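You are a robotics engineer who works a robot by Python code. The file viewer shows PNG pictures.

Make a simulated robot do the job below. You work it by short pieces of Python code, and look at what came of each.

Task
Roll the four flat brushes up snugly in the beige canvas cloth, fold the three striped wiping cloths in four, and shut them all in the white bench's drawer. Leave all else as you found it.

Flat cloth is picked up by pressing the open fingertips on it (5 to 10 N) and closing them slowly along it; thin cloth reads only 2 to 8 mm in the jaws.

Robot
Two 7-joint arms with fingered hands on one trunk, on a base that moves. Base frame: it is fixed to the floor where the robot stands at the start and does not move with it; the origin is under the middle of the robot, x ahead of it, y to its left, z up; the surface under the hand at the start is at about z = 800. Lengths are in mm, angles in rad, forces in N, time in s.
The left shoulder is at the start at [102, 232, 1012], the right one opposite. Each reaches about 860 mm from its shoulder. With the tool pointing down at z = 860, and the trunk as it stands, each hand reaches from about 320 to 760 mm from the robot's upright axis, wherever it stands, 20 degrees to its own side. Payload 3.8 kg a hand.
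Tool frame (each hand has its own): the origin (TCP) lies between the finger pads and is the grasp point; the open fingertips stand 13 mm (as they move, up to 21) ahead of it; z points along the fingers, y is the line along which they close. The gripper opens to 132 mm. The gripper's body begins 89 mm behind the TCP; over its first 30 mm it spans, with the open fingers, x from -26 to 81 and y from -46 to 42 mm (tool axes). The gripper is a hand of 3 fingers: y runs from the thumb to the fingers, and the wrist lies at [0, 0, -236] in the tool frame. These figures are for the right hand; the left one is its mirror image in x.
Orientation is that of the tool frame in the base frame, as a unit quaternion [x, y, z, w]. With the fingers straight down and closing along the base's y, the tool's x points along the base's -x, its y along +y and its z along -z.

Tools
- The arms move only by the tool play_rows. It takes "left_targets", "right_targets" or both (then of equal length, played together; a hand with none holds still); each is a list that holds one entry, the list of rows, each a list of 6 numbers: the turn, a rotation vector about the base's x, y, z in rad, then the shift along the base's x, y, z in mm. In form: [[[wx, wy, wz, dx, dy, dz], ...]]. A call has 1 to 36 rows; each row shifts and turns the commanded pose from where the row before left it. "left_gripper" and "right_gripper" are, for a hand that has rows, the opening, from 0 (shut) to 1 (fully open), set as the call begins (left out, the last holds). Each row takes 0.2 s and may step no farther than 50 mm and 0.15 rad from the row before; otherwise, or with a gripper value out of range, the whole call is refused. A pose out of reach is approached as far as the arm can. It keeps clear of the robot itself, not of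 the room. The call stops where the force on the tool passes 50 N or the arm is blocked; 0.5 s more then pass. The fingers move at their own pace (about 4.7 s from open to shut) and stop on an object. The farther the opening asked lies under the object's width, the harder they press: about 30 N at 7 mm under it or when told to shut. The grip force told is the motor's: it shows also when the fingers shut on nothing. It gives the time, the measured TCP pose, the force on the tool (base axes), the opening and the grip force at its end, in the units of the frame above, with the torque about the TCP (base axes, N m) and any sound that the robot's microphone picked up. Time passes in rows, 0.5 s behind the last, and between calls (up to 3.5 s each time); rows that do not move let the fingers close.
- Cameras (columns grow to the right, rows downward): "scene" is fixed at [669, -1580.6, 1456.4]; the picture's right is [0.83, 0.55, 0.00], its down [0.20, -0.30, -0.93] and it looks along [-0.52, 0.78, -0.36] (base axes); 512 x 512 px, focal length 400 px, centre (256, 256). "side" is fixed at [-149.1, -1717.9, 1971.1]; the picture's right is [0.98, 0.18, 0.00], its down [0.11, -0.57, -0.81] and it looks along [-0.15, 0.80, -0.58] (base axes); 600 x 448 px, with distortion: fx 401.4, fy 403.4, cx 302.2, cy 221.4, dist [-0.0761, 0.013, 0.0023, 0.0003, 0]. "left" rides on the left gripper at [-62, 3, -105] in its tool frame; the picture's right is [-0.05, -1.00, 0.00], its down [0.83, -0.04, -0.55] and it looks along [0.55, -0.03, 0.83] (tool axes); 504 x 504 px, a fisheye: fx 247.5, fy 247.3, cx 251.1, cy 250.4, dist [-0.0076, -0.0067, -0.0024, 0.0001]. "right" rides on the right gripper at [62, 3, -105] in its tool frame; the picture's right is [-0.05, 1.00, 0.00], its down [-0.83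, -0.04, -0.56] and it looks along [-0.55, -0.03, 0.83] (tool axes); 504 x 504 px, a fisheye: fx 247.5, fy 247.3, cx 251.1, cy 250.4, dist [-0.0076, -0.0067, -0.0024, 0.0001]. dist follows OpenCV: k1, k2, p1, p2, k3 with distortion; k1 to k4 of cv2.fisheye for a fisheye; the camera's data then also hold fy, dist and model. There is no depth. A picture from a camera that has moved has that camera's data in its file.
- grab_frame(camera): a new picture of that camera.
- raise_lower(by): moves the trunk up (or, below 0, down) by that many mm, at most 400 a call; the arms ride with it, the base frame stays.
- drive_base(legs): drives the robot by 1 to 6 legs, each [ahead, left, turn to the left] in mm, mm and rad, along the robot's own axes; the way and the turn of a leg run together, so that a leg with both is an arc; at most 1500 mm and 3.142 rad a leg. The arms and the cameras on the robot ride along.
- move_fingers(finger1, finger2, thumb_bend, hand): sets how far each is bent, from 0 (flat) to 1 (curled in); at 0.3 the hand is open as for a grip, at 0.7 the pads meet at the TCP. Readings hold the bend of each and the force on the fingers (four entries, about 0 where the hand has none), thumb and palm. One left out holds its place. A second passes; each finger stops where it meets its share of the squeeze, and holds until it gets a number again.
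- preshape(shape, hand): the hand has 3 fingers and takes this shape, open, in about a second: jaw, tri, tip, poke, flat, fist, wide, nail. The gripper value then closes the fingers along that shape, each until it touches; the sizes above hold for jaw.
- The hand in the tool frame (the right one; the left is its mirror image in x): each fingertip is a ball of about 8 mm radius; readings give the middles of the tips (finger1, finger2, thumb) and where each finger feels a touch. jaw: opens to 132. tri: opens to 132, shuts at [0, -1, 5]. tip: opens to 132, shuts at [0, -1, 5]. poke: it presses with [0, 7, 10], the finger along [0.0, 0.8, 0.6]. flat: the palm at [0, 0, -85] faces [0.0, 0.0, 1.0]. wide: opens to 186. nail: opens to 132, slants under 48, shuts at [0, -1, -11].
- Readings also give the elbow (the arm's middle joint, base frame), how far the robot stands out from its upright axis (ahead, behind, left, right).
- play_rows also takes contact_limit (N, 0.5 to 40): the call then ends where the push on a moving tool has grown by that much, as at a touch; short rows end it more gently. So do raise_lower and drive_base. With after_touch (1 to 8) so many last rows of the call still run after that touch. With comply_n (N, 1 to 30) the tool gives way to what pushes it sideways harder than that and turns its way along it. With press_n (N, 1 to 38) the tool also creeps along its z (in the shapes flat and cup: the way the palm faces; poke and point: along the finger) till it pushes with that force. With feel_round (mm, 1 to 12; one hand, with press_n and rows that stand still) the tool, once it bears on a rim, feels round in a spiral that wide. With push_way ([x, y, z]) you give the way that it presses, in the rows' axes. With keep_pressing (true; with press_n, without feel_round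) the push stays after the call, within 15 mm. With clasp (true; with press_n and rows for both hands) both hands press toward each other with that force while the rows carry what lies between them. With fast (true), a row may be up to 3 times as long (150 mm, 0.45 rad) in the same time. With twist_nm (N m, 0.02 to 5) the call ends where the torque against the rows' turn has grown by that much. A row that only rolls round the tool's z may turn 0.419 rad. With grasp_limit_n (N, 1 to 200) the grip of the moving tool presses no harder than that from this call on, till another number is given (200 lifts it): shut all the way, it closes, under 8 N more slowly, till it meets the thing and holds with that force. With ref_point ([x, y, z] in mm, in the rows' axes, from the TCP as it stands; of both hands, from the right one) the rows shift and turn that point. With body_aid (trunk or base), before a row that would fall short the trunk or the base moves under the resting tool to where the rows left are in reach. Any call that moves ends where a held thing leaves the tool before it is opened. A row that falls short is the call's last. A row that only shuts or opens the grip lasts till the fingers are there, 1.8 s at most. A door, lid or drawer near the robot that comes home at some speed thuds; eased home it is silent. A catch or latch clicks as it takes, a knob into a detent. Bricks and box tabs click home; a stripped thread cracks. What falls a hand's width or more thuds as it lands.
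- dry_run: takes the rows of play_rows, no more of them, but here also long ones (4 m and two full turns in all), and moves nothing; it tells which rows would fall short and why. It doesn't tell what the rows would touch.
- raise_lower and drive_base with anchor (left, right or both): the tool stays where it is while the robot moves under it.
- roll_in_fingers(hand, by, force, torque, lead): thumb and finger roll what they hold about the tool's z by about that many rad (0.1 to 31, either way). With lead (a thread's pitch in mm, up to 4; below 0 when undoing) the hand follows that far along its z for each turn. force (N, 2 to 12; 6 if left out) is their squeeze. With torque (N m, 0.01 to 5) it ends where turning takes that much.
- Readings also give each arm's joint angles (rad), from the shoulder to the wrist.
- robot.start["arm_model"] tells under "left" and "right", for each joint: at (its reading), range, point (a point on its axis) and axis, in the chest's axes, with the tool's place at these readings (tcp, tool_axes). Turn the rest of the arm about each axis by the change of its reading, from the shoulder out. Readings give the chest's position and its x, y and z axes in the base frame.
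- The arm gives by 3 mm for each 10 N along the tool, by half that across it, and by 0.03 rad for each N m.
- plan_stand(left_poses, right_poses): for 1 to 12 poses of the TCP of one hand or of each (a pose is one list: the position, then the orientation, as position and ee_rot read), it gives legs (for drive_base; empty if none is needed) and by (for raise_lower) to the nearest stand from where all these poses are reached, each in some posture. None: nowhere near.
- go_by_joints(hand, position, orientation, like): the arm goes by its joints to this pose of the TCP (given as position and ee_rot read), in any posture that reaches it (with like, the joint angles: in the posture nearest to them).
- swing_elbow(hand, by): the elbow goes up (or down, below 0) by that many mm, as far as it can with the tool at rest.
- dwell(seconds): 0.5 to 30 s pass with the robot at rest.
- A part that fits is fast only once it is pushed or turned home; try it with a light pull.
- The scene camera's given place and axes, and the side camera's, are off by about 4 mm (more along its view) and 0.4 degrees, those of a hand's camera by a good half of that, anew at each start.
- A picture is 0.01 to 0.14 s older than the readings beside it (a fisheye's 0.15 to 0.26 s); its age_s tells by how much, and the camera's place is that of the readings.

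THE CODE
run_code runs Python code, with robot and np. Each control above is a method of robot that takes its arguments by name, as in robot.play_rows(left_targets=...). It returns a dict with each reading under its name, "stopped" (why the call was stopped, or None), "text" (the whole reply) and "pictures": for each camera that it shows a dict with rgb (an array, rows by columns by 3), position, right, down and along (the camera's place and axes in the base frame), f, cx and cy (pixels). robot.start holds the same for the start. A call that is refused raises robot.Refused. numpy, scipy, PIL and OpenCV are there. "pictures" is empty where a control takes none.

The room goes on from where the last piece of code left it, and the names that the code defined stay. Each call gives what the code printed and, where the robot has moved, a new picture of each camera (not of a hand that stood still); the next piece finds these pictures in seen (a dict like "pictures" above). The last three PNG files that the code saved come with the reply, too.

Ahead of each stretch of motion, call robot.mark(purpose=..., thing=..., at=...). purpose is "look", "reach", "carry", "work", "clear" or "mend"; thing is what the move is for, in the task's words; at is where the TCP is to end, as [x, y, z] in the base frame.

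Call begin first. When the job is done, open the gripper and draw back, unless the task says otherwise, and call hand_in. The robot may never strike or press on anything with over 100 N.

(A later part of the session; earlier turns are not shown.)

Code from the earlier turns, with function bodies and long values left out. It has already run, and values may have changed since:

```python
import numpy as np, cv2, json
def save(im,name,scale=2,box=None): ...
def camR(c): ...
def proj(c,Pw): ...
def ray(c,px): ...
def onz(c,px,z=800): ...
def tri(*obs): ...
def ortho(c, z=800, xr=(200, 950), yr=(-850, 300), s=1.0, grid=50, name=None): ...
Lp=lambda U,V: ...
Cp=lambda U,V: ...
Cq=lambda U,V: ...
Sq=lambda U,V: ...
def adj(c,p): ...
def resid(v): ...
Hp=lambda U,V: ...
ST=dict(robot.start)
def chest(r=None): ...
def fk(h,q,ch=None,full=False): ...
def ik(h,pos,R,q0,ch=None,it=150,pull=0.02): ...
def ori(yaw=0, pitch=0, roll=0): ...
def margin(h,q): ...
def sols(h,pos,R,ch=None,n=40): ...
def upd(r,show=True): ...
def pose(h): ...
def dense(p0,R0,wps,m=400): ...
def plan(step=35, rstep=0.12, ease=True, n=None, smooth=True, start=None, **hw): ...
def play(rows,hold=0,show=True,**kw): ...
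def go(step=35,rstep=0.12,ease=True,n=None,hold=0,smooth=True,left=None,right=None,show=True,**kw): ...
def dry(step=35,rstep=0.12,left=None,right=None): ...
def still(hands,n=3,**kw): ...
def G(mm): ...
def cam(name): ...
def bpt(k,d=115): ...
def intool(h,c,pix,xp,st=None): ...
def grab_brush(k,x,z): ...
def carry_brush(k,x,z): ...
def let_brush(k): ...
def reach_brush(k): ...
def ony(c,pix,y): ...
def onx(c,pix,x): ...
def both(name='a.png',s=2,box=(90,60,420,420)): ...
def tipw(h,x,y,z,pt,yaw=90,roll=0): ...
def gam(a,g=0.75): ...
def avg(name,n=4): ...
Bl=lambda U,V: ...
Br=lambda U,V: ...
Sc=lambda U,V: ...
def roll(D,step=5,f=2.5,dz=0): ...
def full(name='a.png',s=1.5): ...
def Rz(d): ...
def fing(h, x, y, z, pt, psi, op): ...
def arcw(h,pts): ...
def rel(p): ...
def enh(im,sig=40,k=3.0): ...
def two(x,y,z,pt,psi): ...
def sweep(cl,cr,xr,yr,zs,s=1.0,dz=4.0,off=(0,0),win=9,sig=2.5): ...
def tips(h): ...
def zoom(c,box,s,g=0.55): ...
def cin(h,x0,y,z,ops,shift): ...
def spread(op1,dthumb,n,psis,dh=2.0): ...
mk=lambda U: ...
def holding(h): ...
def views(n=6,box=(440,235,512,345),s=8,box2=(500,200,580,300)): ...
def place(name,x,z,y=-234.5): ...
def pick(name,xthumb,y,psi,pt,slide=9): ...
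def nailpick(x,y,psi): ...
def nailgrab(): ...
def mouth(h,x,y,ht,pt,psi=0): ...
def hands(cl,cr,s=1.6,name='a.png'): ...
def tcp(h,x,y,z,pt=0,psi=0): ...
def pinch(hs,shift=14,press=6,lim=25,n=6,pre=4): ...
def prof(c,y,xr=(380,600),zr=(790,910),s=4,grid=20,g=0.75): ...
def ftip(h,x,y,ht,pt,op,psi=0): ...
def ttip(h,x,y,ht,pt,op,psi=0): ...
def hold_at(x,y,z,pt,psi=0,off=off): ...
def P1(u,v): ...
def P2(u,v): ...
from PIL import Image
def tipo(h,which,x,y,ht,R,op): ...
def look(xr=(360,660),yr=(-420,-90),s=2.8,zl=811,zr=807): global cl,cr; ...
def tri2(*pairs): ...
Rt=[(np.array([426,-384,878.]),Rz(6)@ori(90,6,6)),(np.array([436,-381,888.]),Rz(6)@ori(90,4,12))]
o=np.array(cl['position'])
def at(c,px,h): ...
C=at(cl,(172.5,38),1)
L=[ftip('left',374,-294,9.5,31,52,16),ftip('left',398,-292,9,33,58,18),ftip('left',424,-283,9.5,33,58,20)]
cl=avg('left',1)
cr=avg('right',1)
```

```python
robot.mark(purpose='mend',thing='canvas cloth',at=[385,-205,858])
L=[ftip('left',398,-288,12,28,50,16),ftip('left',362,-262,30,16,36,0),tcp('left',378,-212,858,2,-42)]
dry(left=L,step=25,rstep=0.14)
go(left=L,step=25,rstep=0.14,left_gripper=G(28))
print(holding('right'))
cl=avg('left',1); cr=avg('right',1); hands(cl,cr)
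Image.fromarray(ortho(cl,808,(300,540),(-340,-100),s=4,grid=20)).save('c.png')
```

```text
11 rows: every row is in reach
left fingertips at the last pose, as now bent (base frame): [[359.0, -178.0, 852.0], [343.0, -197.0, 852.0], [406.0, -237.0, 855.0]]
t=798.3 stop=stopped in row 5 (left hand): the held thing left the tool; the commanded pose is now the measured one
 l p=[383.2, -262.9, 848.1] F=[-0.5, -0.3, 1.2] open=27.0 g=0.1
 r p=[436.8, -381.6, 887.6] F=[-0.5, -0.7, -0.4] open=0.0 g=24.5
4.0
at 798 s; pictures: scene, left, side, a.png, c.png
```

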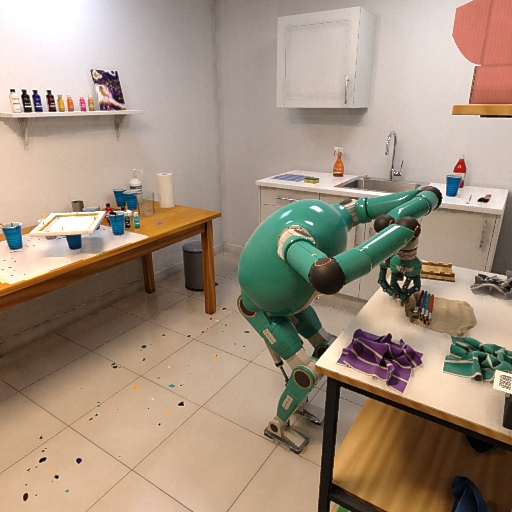

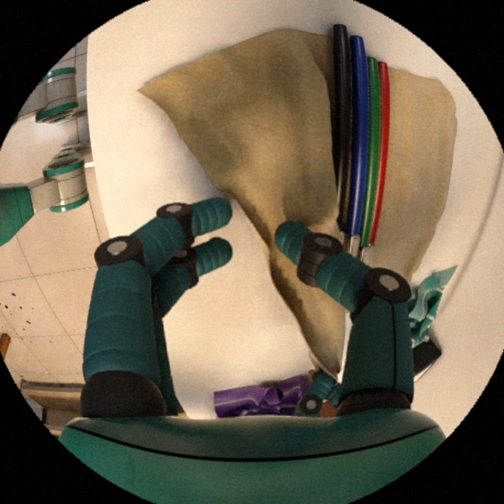

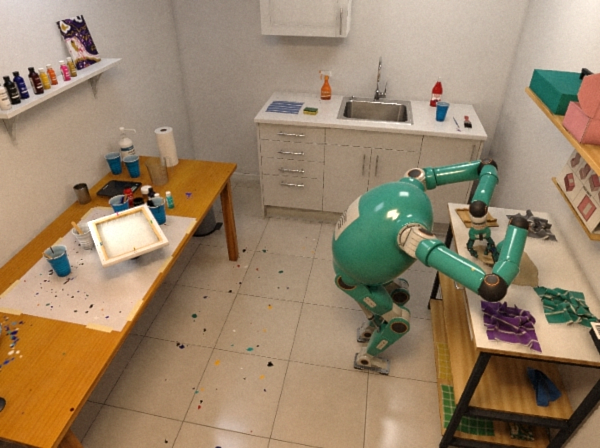

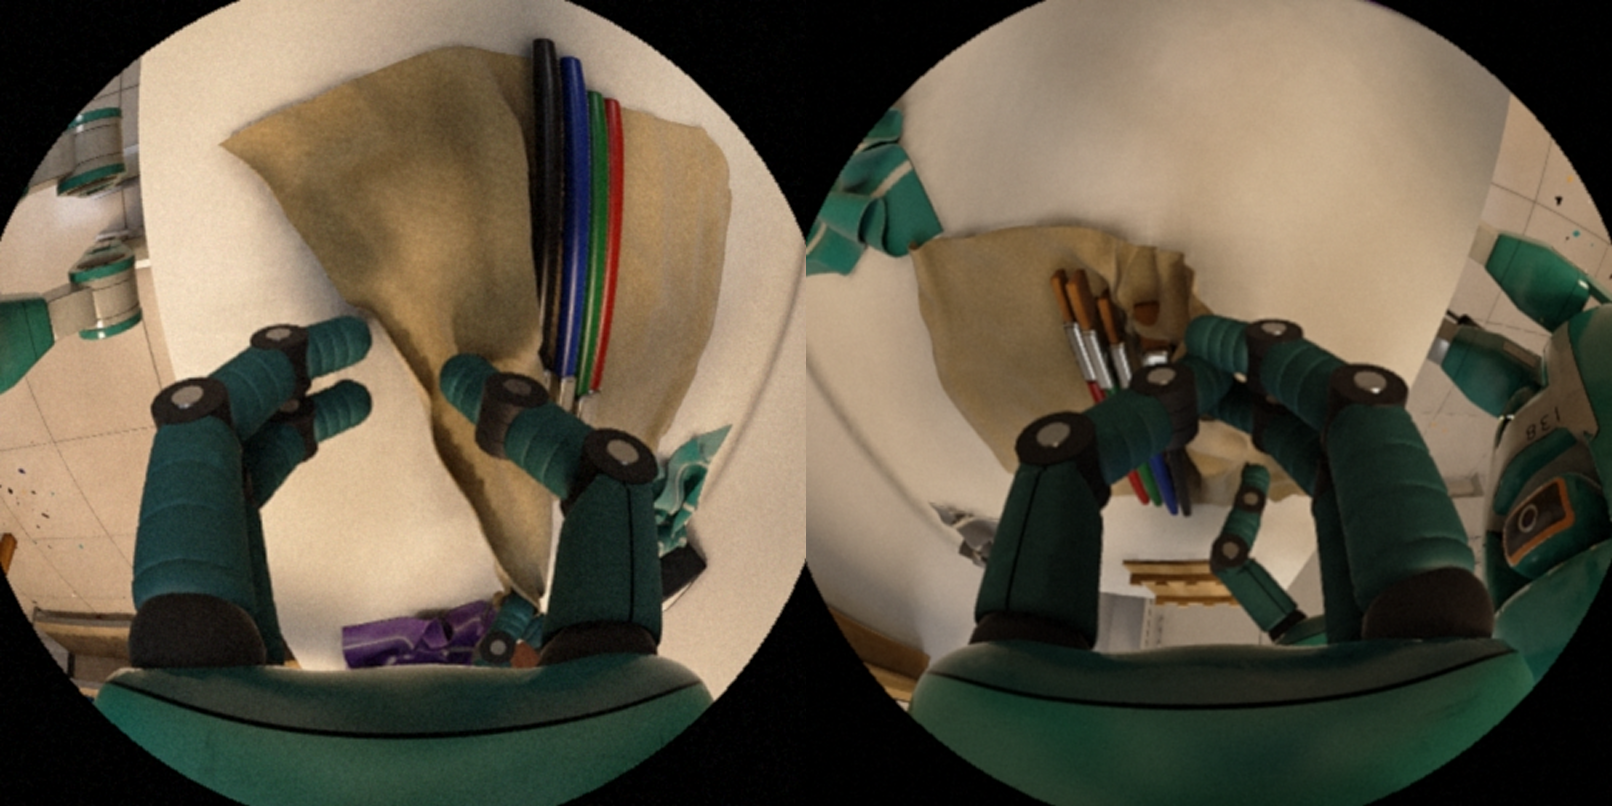

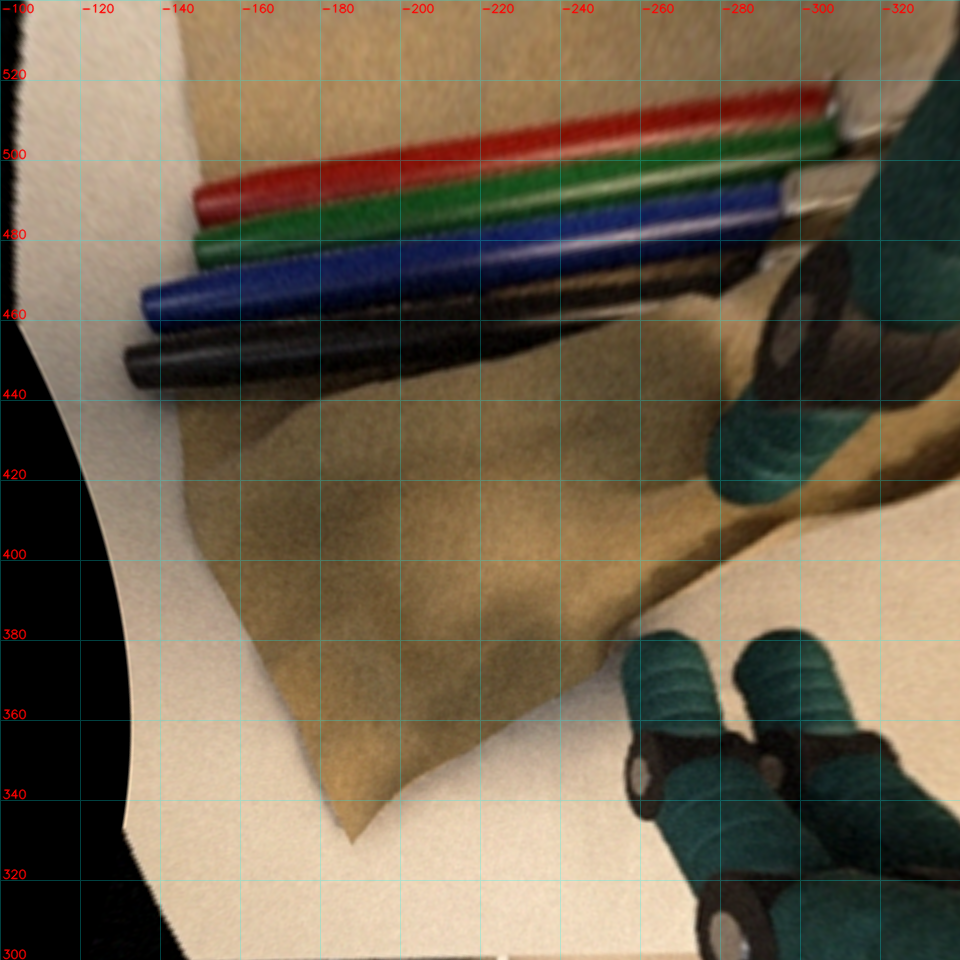

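```python
robot.mark(purpose='reach',thing='canvas cloth',at=[368,-197,821])
go(left=[ftip('left',358,-215,34,6,27,-9),ftip('left',361,-195,20,1,27,-13),ftip('left',361,-195,9,1,27,-13)],step=22,show=False)
pinch(['left'],shift=12,press=6,lim=25,n=6,pre=3)
cl=avg('left',1); cr=avg('right',1); hands(cl,cr)
```

```text
left pressed [[361.0, -183.8, 814.9], [355.1, -207.2, 813.8], [401.9, -204.2, 815.4]] [0.0, 0.0, 0.0, 0.1, 0.0, 0.0] [-1.2, 0.3, 5.9]
t=802.9 stop=None
 l p=[367.9, -197.7, 819.3] F=[-0.2, 0.1, 4.2] open=0.0 g=25.5
 r p=[436.8, -381.2, 887.6] F=[-0.6, -0.6, -0.3] open=0.0 g=25.1
holding [3.4]
at 803 s; pictures: scene, left, side, a.png
```

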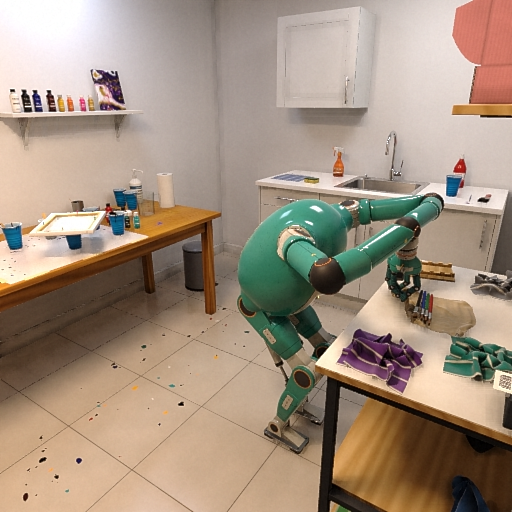

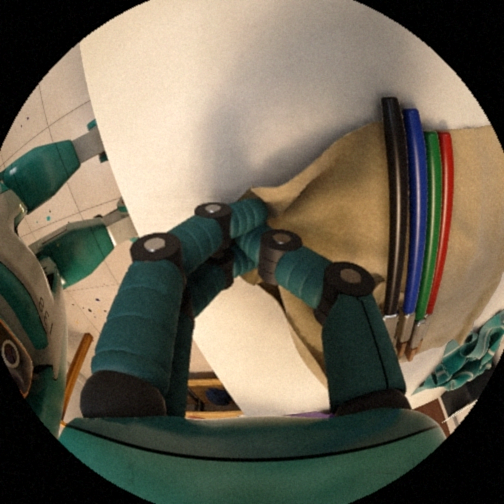

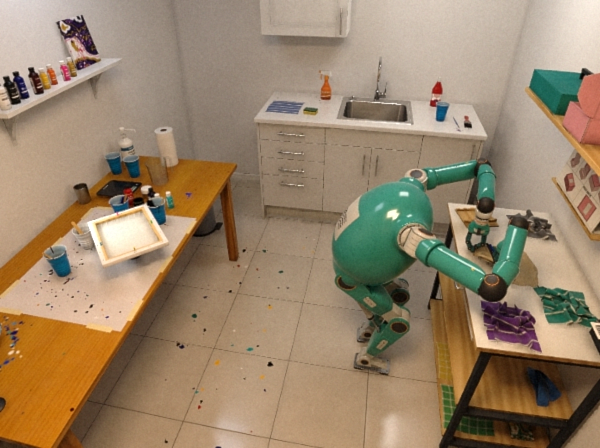

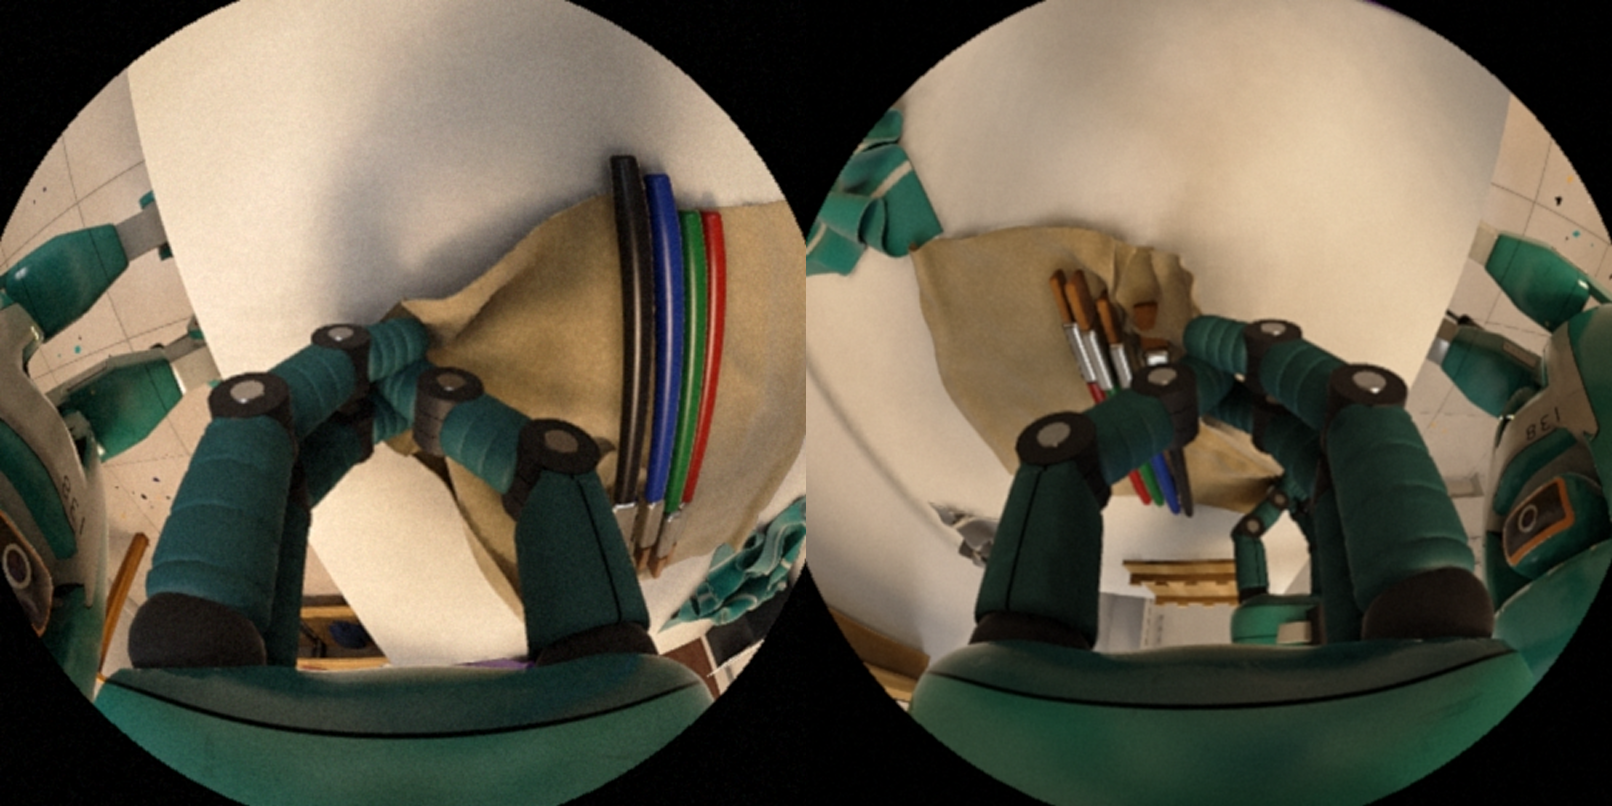

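```python
robot.mark(purpose='work',thing='canvas cloth',at=[412,-176,868])
go(left=[tcp('left',378,-192,842,2,-13),tcp('left',412,-176,868,2,-15)],step=13)
print(holding('left'),holding('right'))
cl=avg('left',1); cr=avg('right',1); hands(cl,cr)
```

```text
t=805.0 stop=None
 l p=[411.5, -175.0, 866.3] F=[-0.7, -0.1, 1.3] open=0.0 g=24.7
 r p=[436.9, -381.2, 887.7] F=[-0.6, -0.7, -0.3] open=0.0 g=24.5
-2.9 1.7
at 805 s; pictures: scene, left, side, a.png
```

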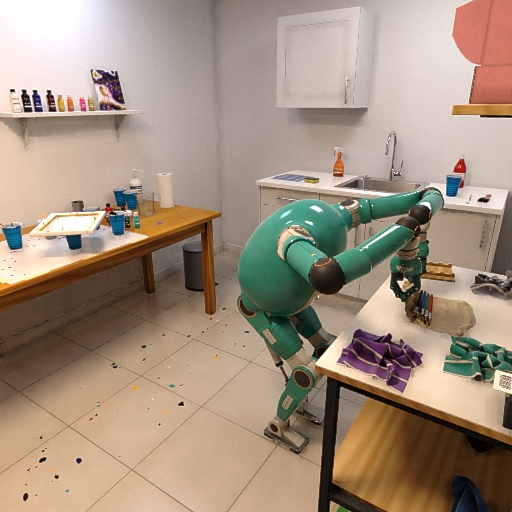

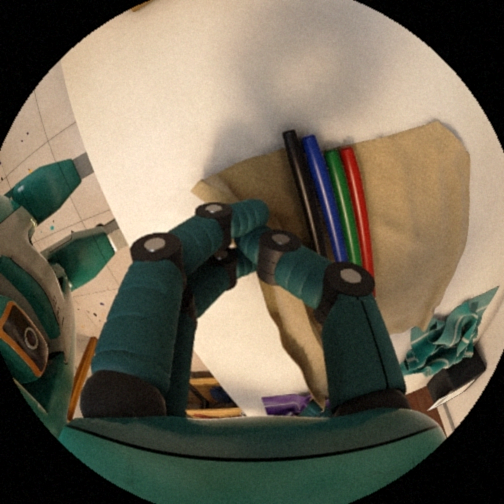

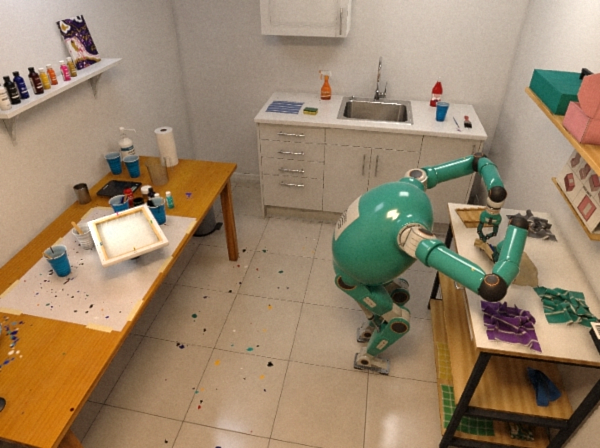

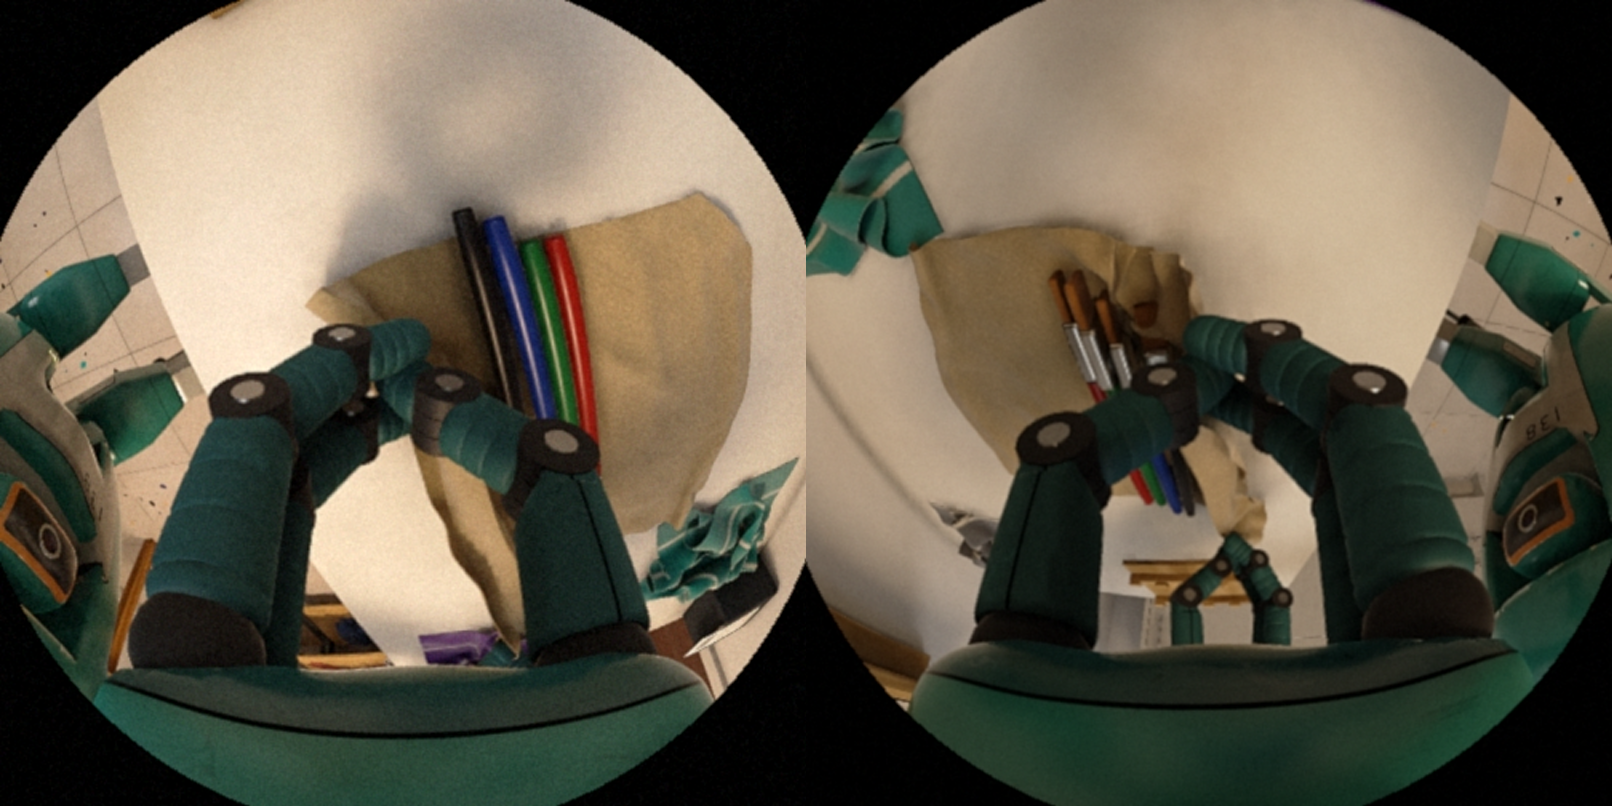

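```python
sc=avg('scene',3); sd=avg('side',3)
Image.fromarray(np.hstack([zoom(cl,(170,130,330,290),6,0.7),zoom(cr,(215,250,335,370),8,0.7)])).save('a.png')
Image.fromarray(np.hstack([zoom(sc,(375,265,455,335),12,0.9),zoom(sd,(460,225,530,295),12,0.9)])).save('b.png')
print(tri2((cl,(192,189)),(cr,(284,324))), tips('left').round(1))
```

```text
(array([ 384.1, -155.8,  818.4]), [3.0, 3.0]) [[ 413.8 -163.7  862.7]
 [ 410.6 -187.7  862.2]
 [ 409.6 -174.4  862.8]]
at 805 s; pictures: a.png, b.png
```

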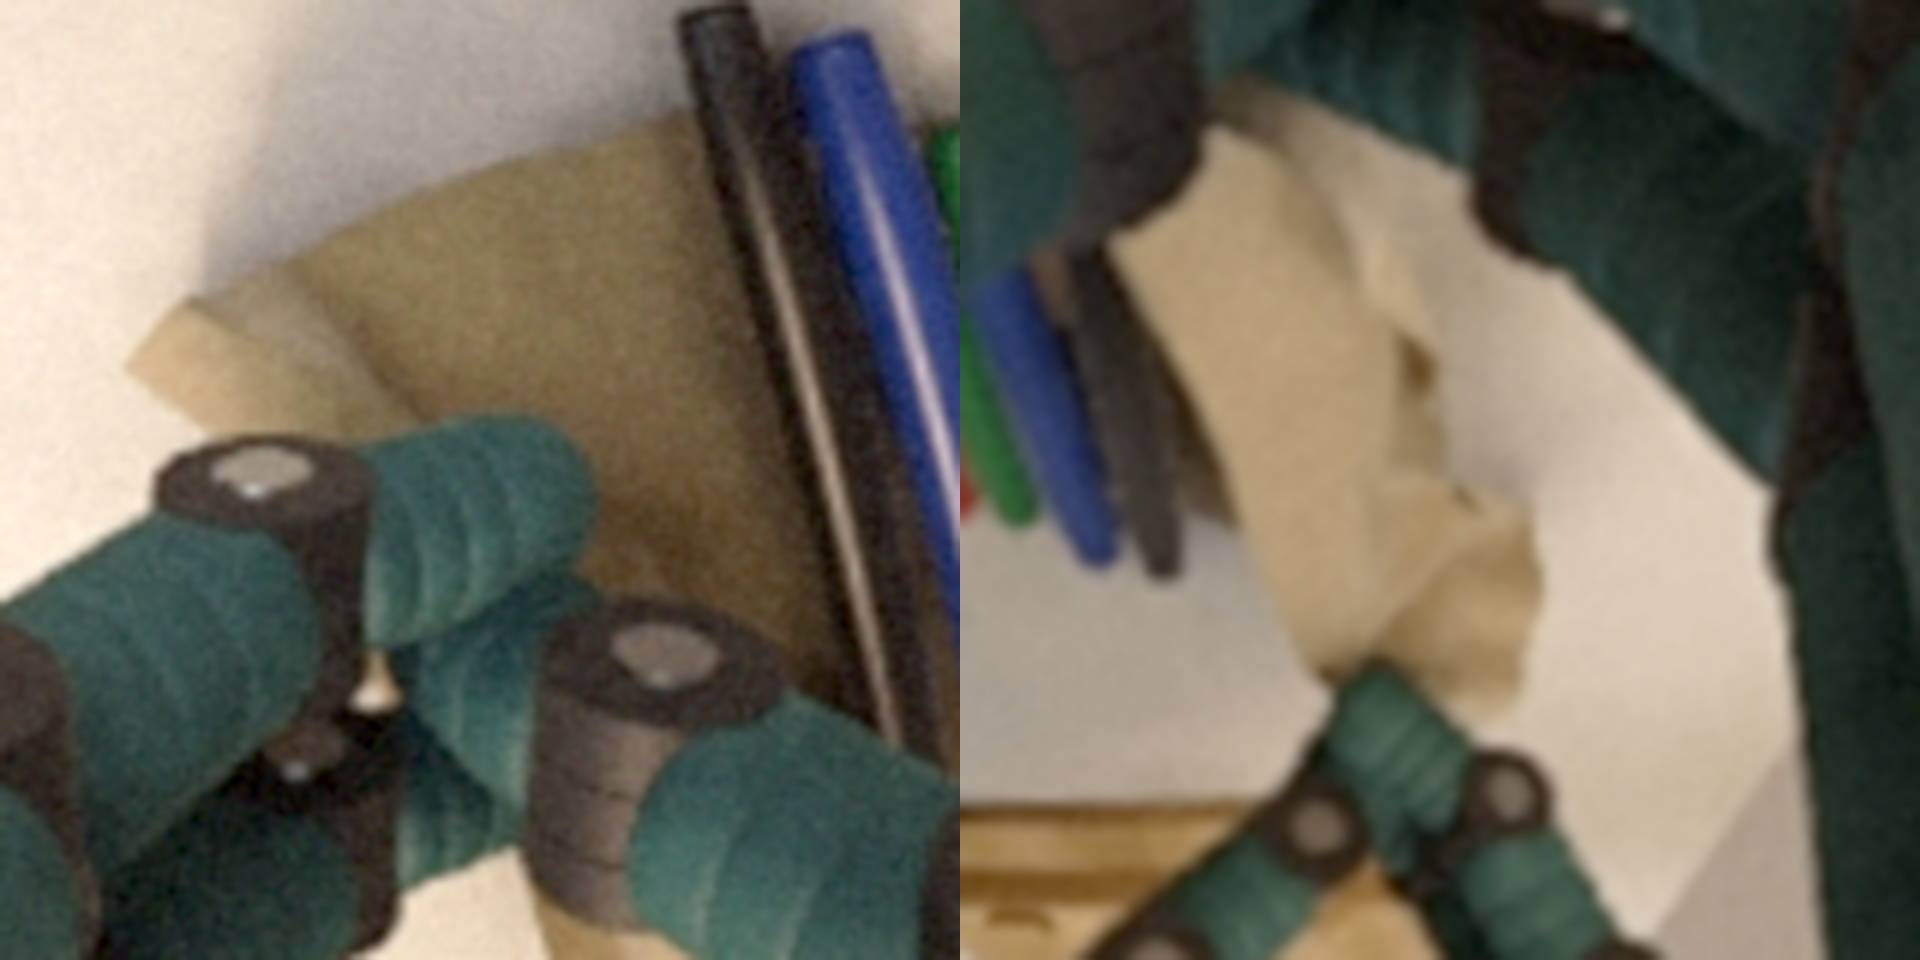

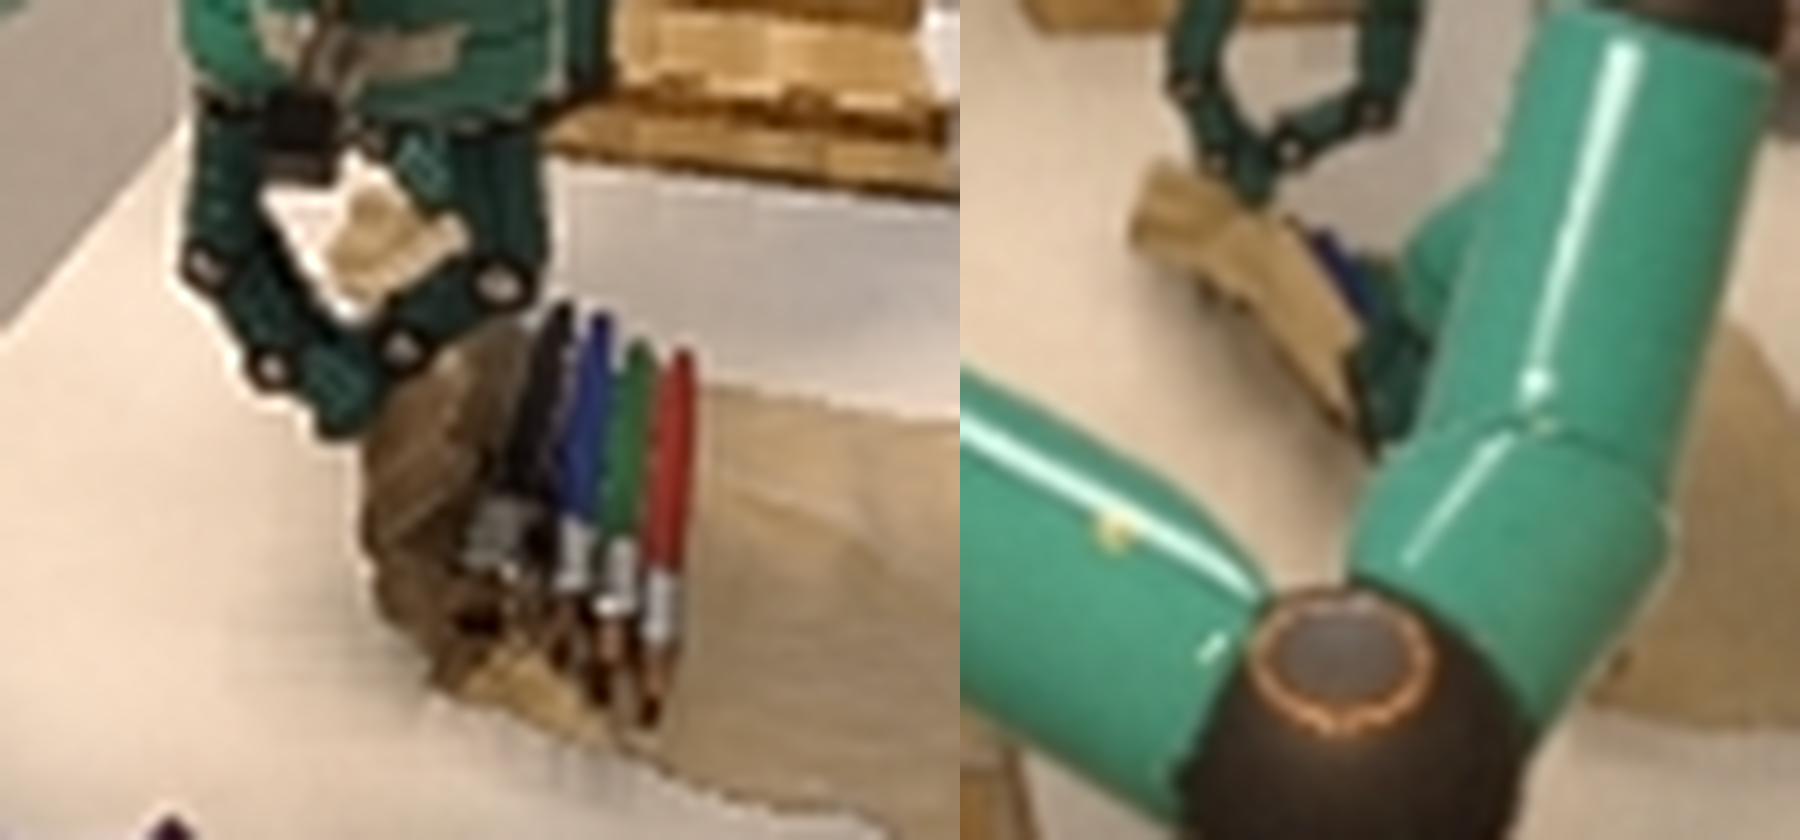

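```python
robot.mark(purpose='work',thing='canvas cloth',at=[517,-179,830])
L=[tcp('left',452,-177,887,2,-10),tcp('left',500,-178,868,4,-4),tcp('left',517,-179,833,8,0)]
Rt=[(np.array([476,-382,898.]),Rz(6)@ori(90,3,8)),(np.array([528,-383,876.]),Rz(6)@ori(90,5,3)),tcp('right',547,-383,832,8,6)]
go(left=L,right=Rt,step=14)
print(holding('left'),holding('right'))
cl=avg('left',1); cr=avg('right',1); hands(cl,cr)
sc=avg('scene',3); sd=avg('side',3)
Image.fromarray(np.hstack([zoom(sc,(390,270,480,345),11,0.9),zoom(sd,(465,225,540,300),11,0.9)])).save('b.png')
```

```text
t=808.0 stop=None
 l p=[516.8, -179.3, 832.8] F=[-0.6, 0.1, 1.2] open=0.0 g=3.0
 r p=[547.0, -383.3, 831.4] F=[-0.7, -0.6, -0.1] open=0.0 g=24.9
3.0 3.7
at 808 s; pictures: scene, right, left, side, a.png, b.png
```

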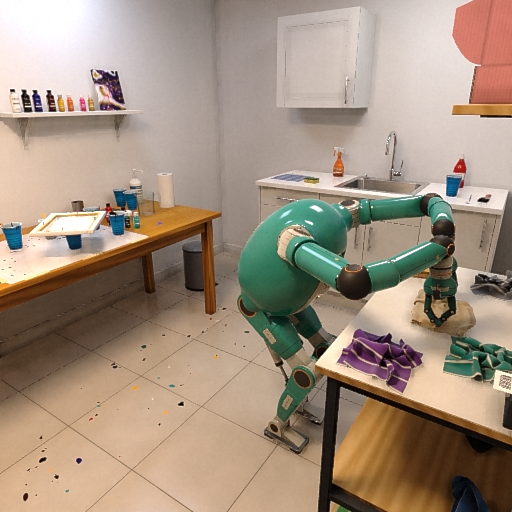

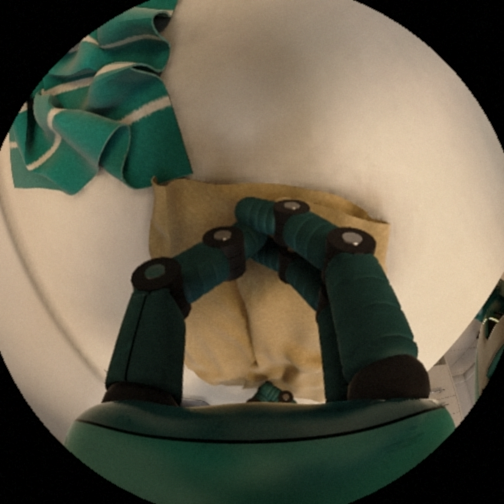

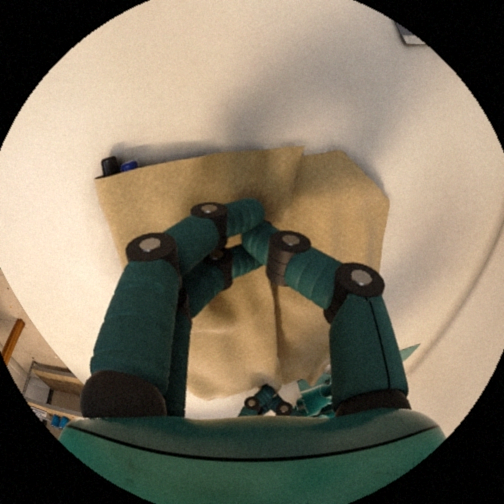

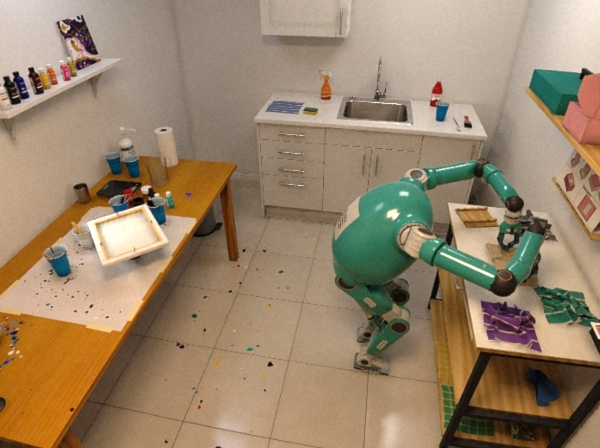

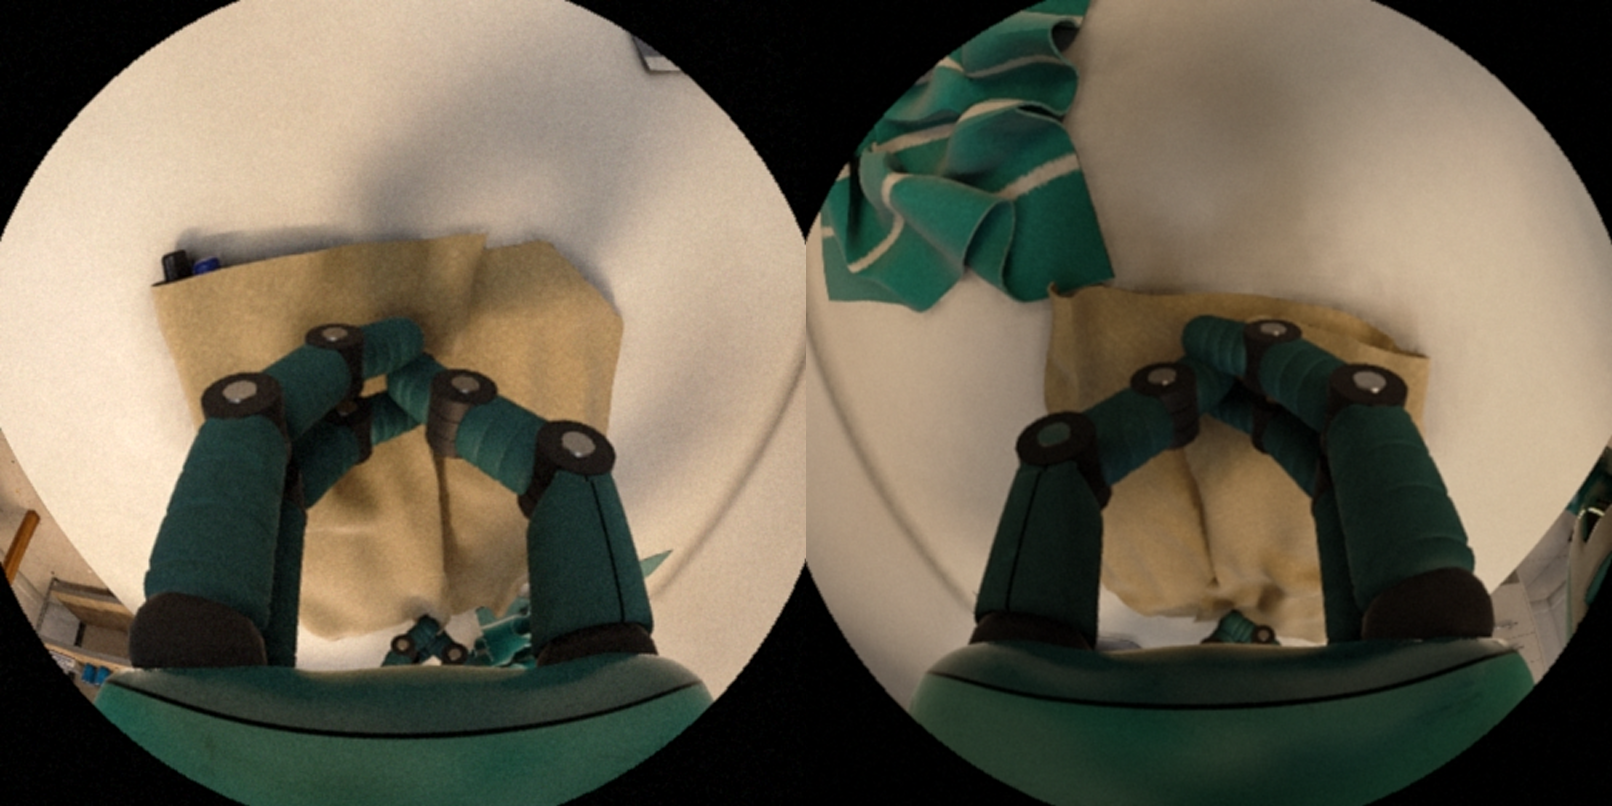

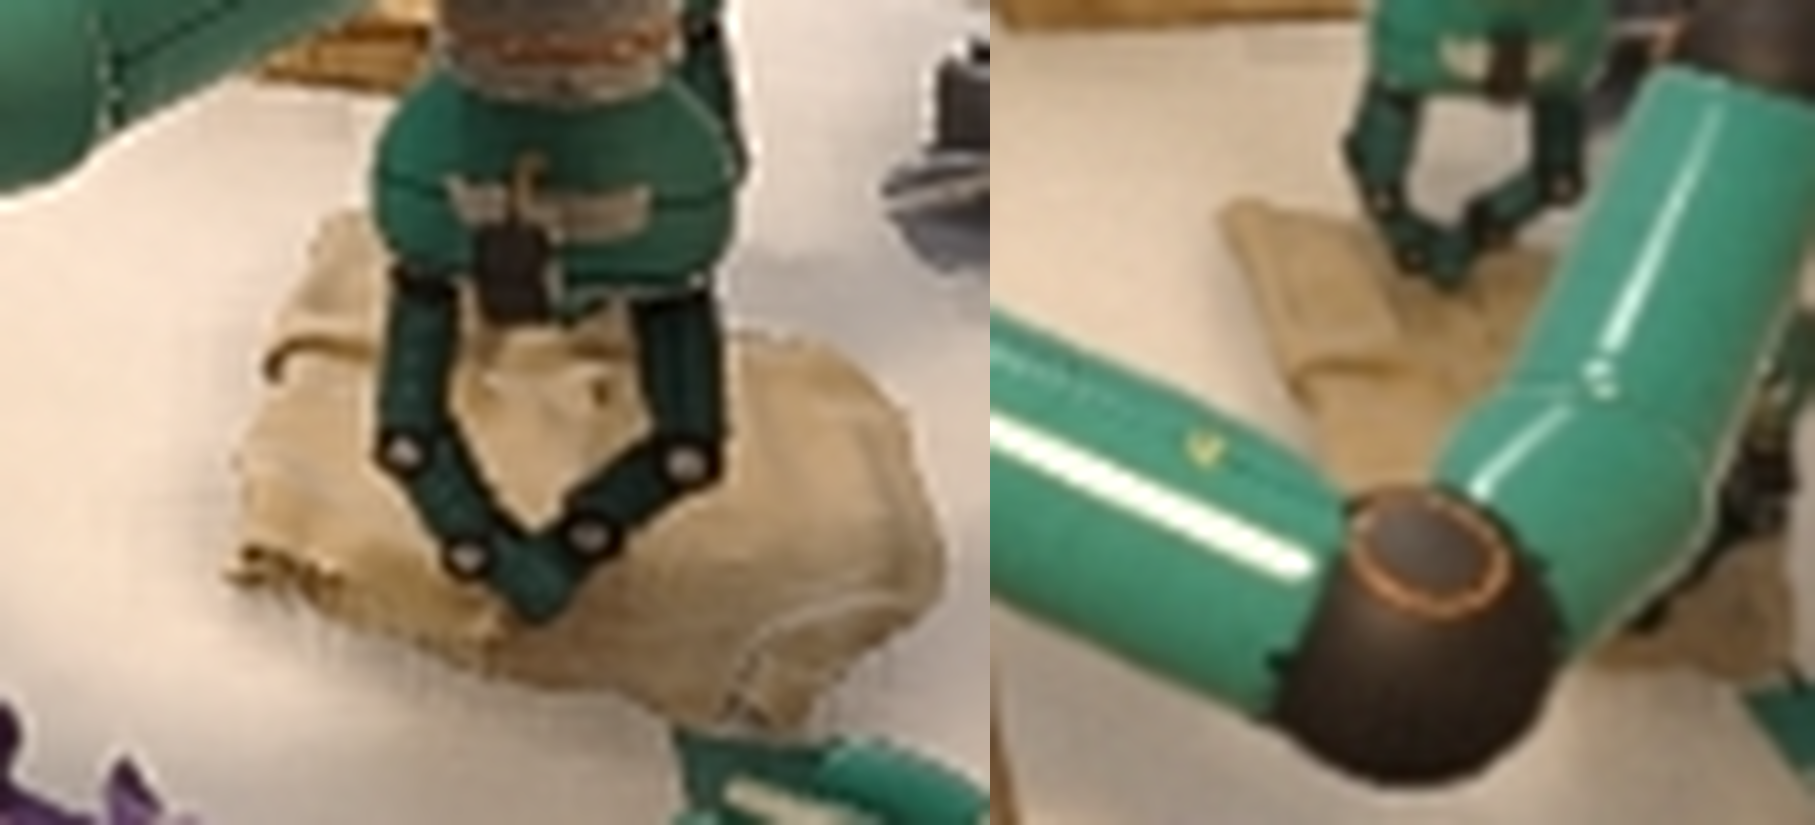

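```python
xr=(400,660);yr=(-430,-100)
Image.fromarray(np.hstack([ortho(cl,812,xr,yr,s=2.9,grid=20),ortho(cr,808,xr,yr,s=2.9,grid=20)])).save('c.png')
print(ST['right_fingertips'],ST['right_finger forces'],ST['left_finger forces'])
```

```text
[[12.3, 0.2, 2.9], [-11.5, 4.0, 6.1], [0.1, -1.6, 2.9]] [0.0, 0.1, 0.1, 0.1, 0.0, 0.1] [0.0, 0.0, 0.0, 0.0, 0.0, 0.0]
at 808 s; pictures: c.png
```

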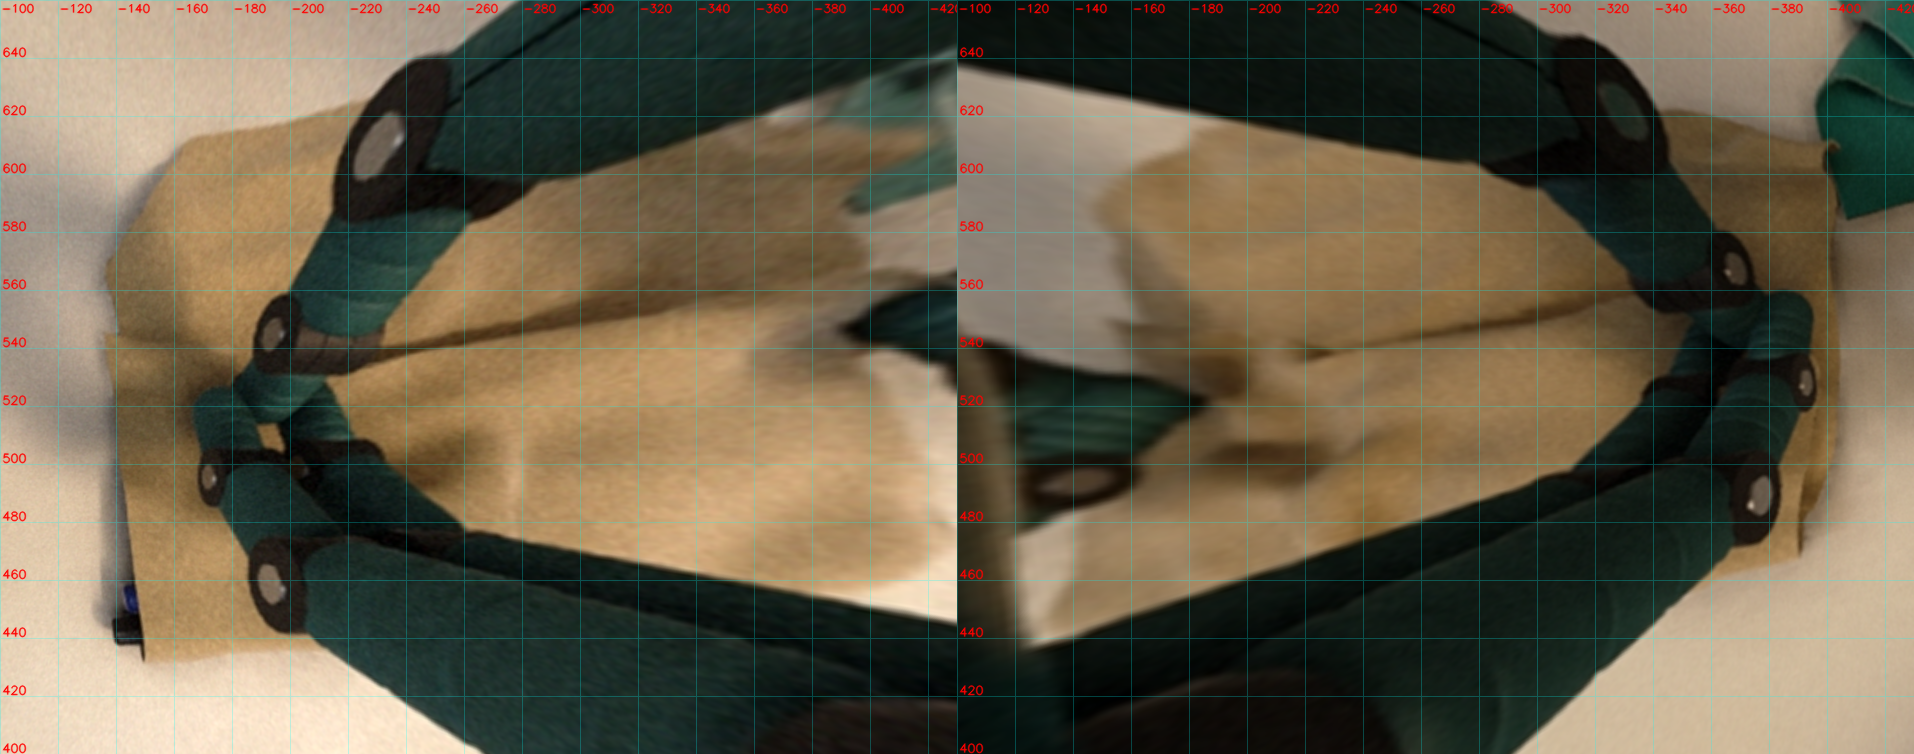

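```python
robot.mark(purpose='clear',thing='canvas cloth',at=[560,-381,850])
go(right=[tcp('right',556,-383,826,8,6)],n=3,ease=False,hold=1,right_gripper=G(20),show=False)
robot.mark(purpose='reach',thing='canvas cloth',at=[598,-362,856])
L=[tcp('left',524,-182,856,4,0),tcp('left',585,-205,868,0,4)]
Rt=[tcp('right',566,-380,848,6,4),tcp('right',600,-360,860,2,0)]
go(left=L,right=Rt,step=20,left_gripper=G(30),right_gripper=G(30))
cl=avg('left',2); cr=avg('right',2); hands(cl,cr)
sc=avg('scene',4); sd=avg('side',3)
Image.fromarray(np.hstack([zoom(sc,(400,270,490,345),11,0.9),zoom(sd,(470,225,545,300),11,0.9)])).save('b.png')
xr=(400,680)
Image.fromarray(np.hstack([ortho(cl,809,xr,yr,s=2.9,grid=20),ortho(cr,805,xr,yr,s=2.9,grid=20)])).save('c.png')
```

```text
t=811.2 stop=None
 l p=[584.9, -205.7, 867.3] F=[-0.6, 0.0, 0.1] open=29.8 g=0.0
 r p=[599.7, -359.8, 859.8] F=[-0.6, -0.7, 0.0] open=30.4 g=0.2
at 811 s; pictures: scene, right, left, side, a.png, b.png, c.png
```

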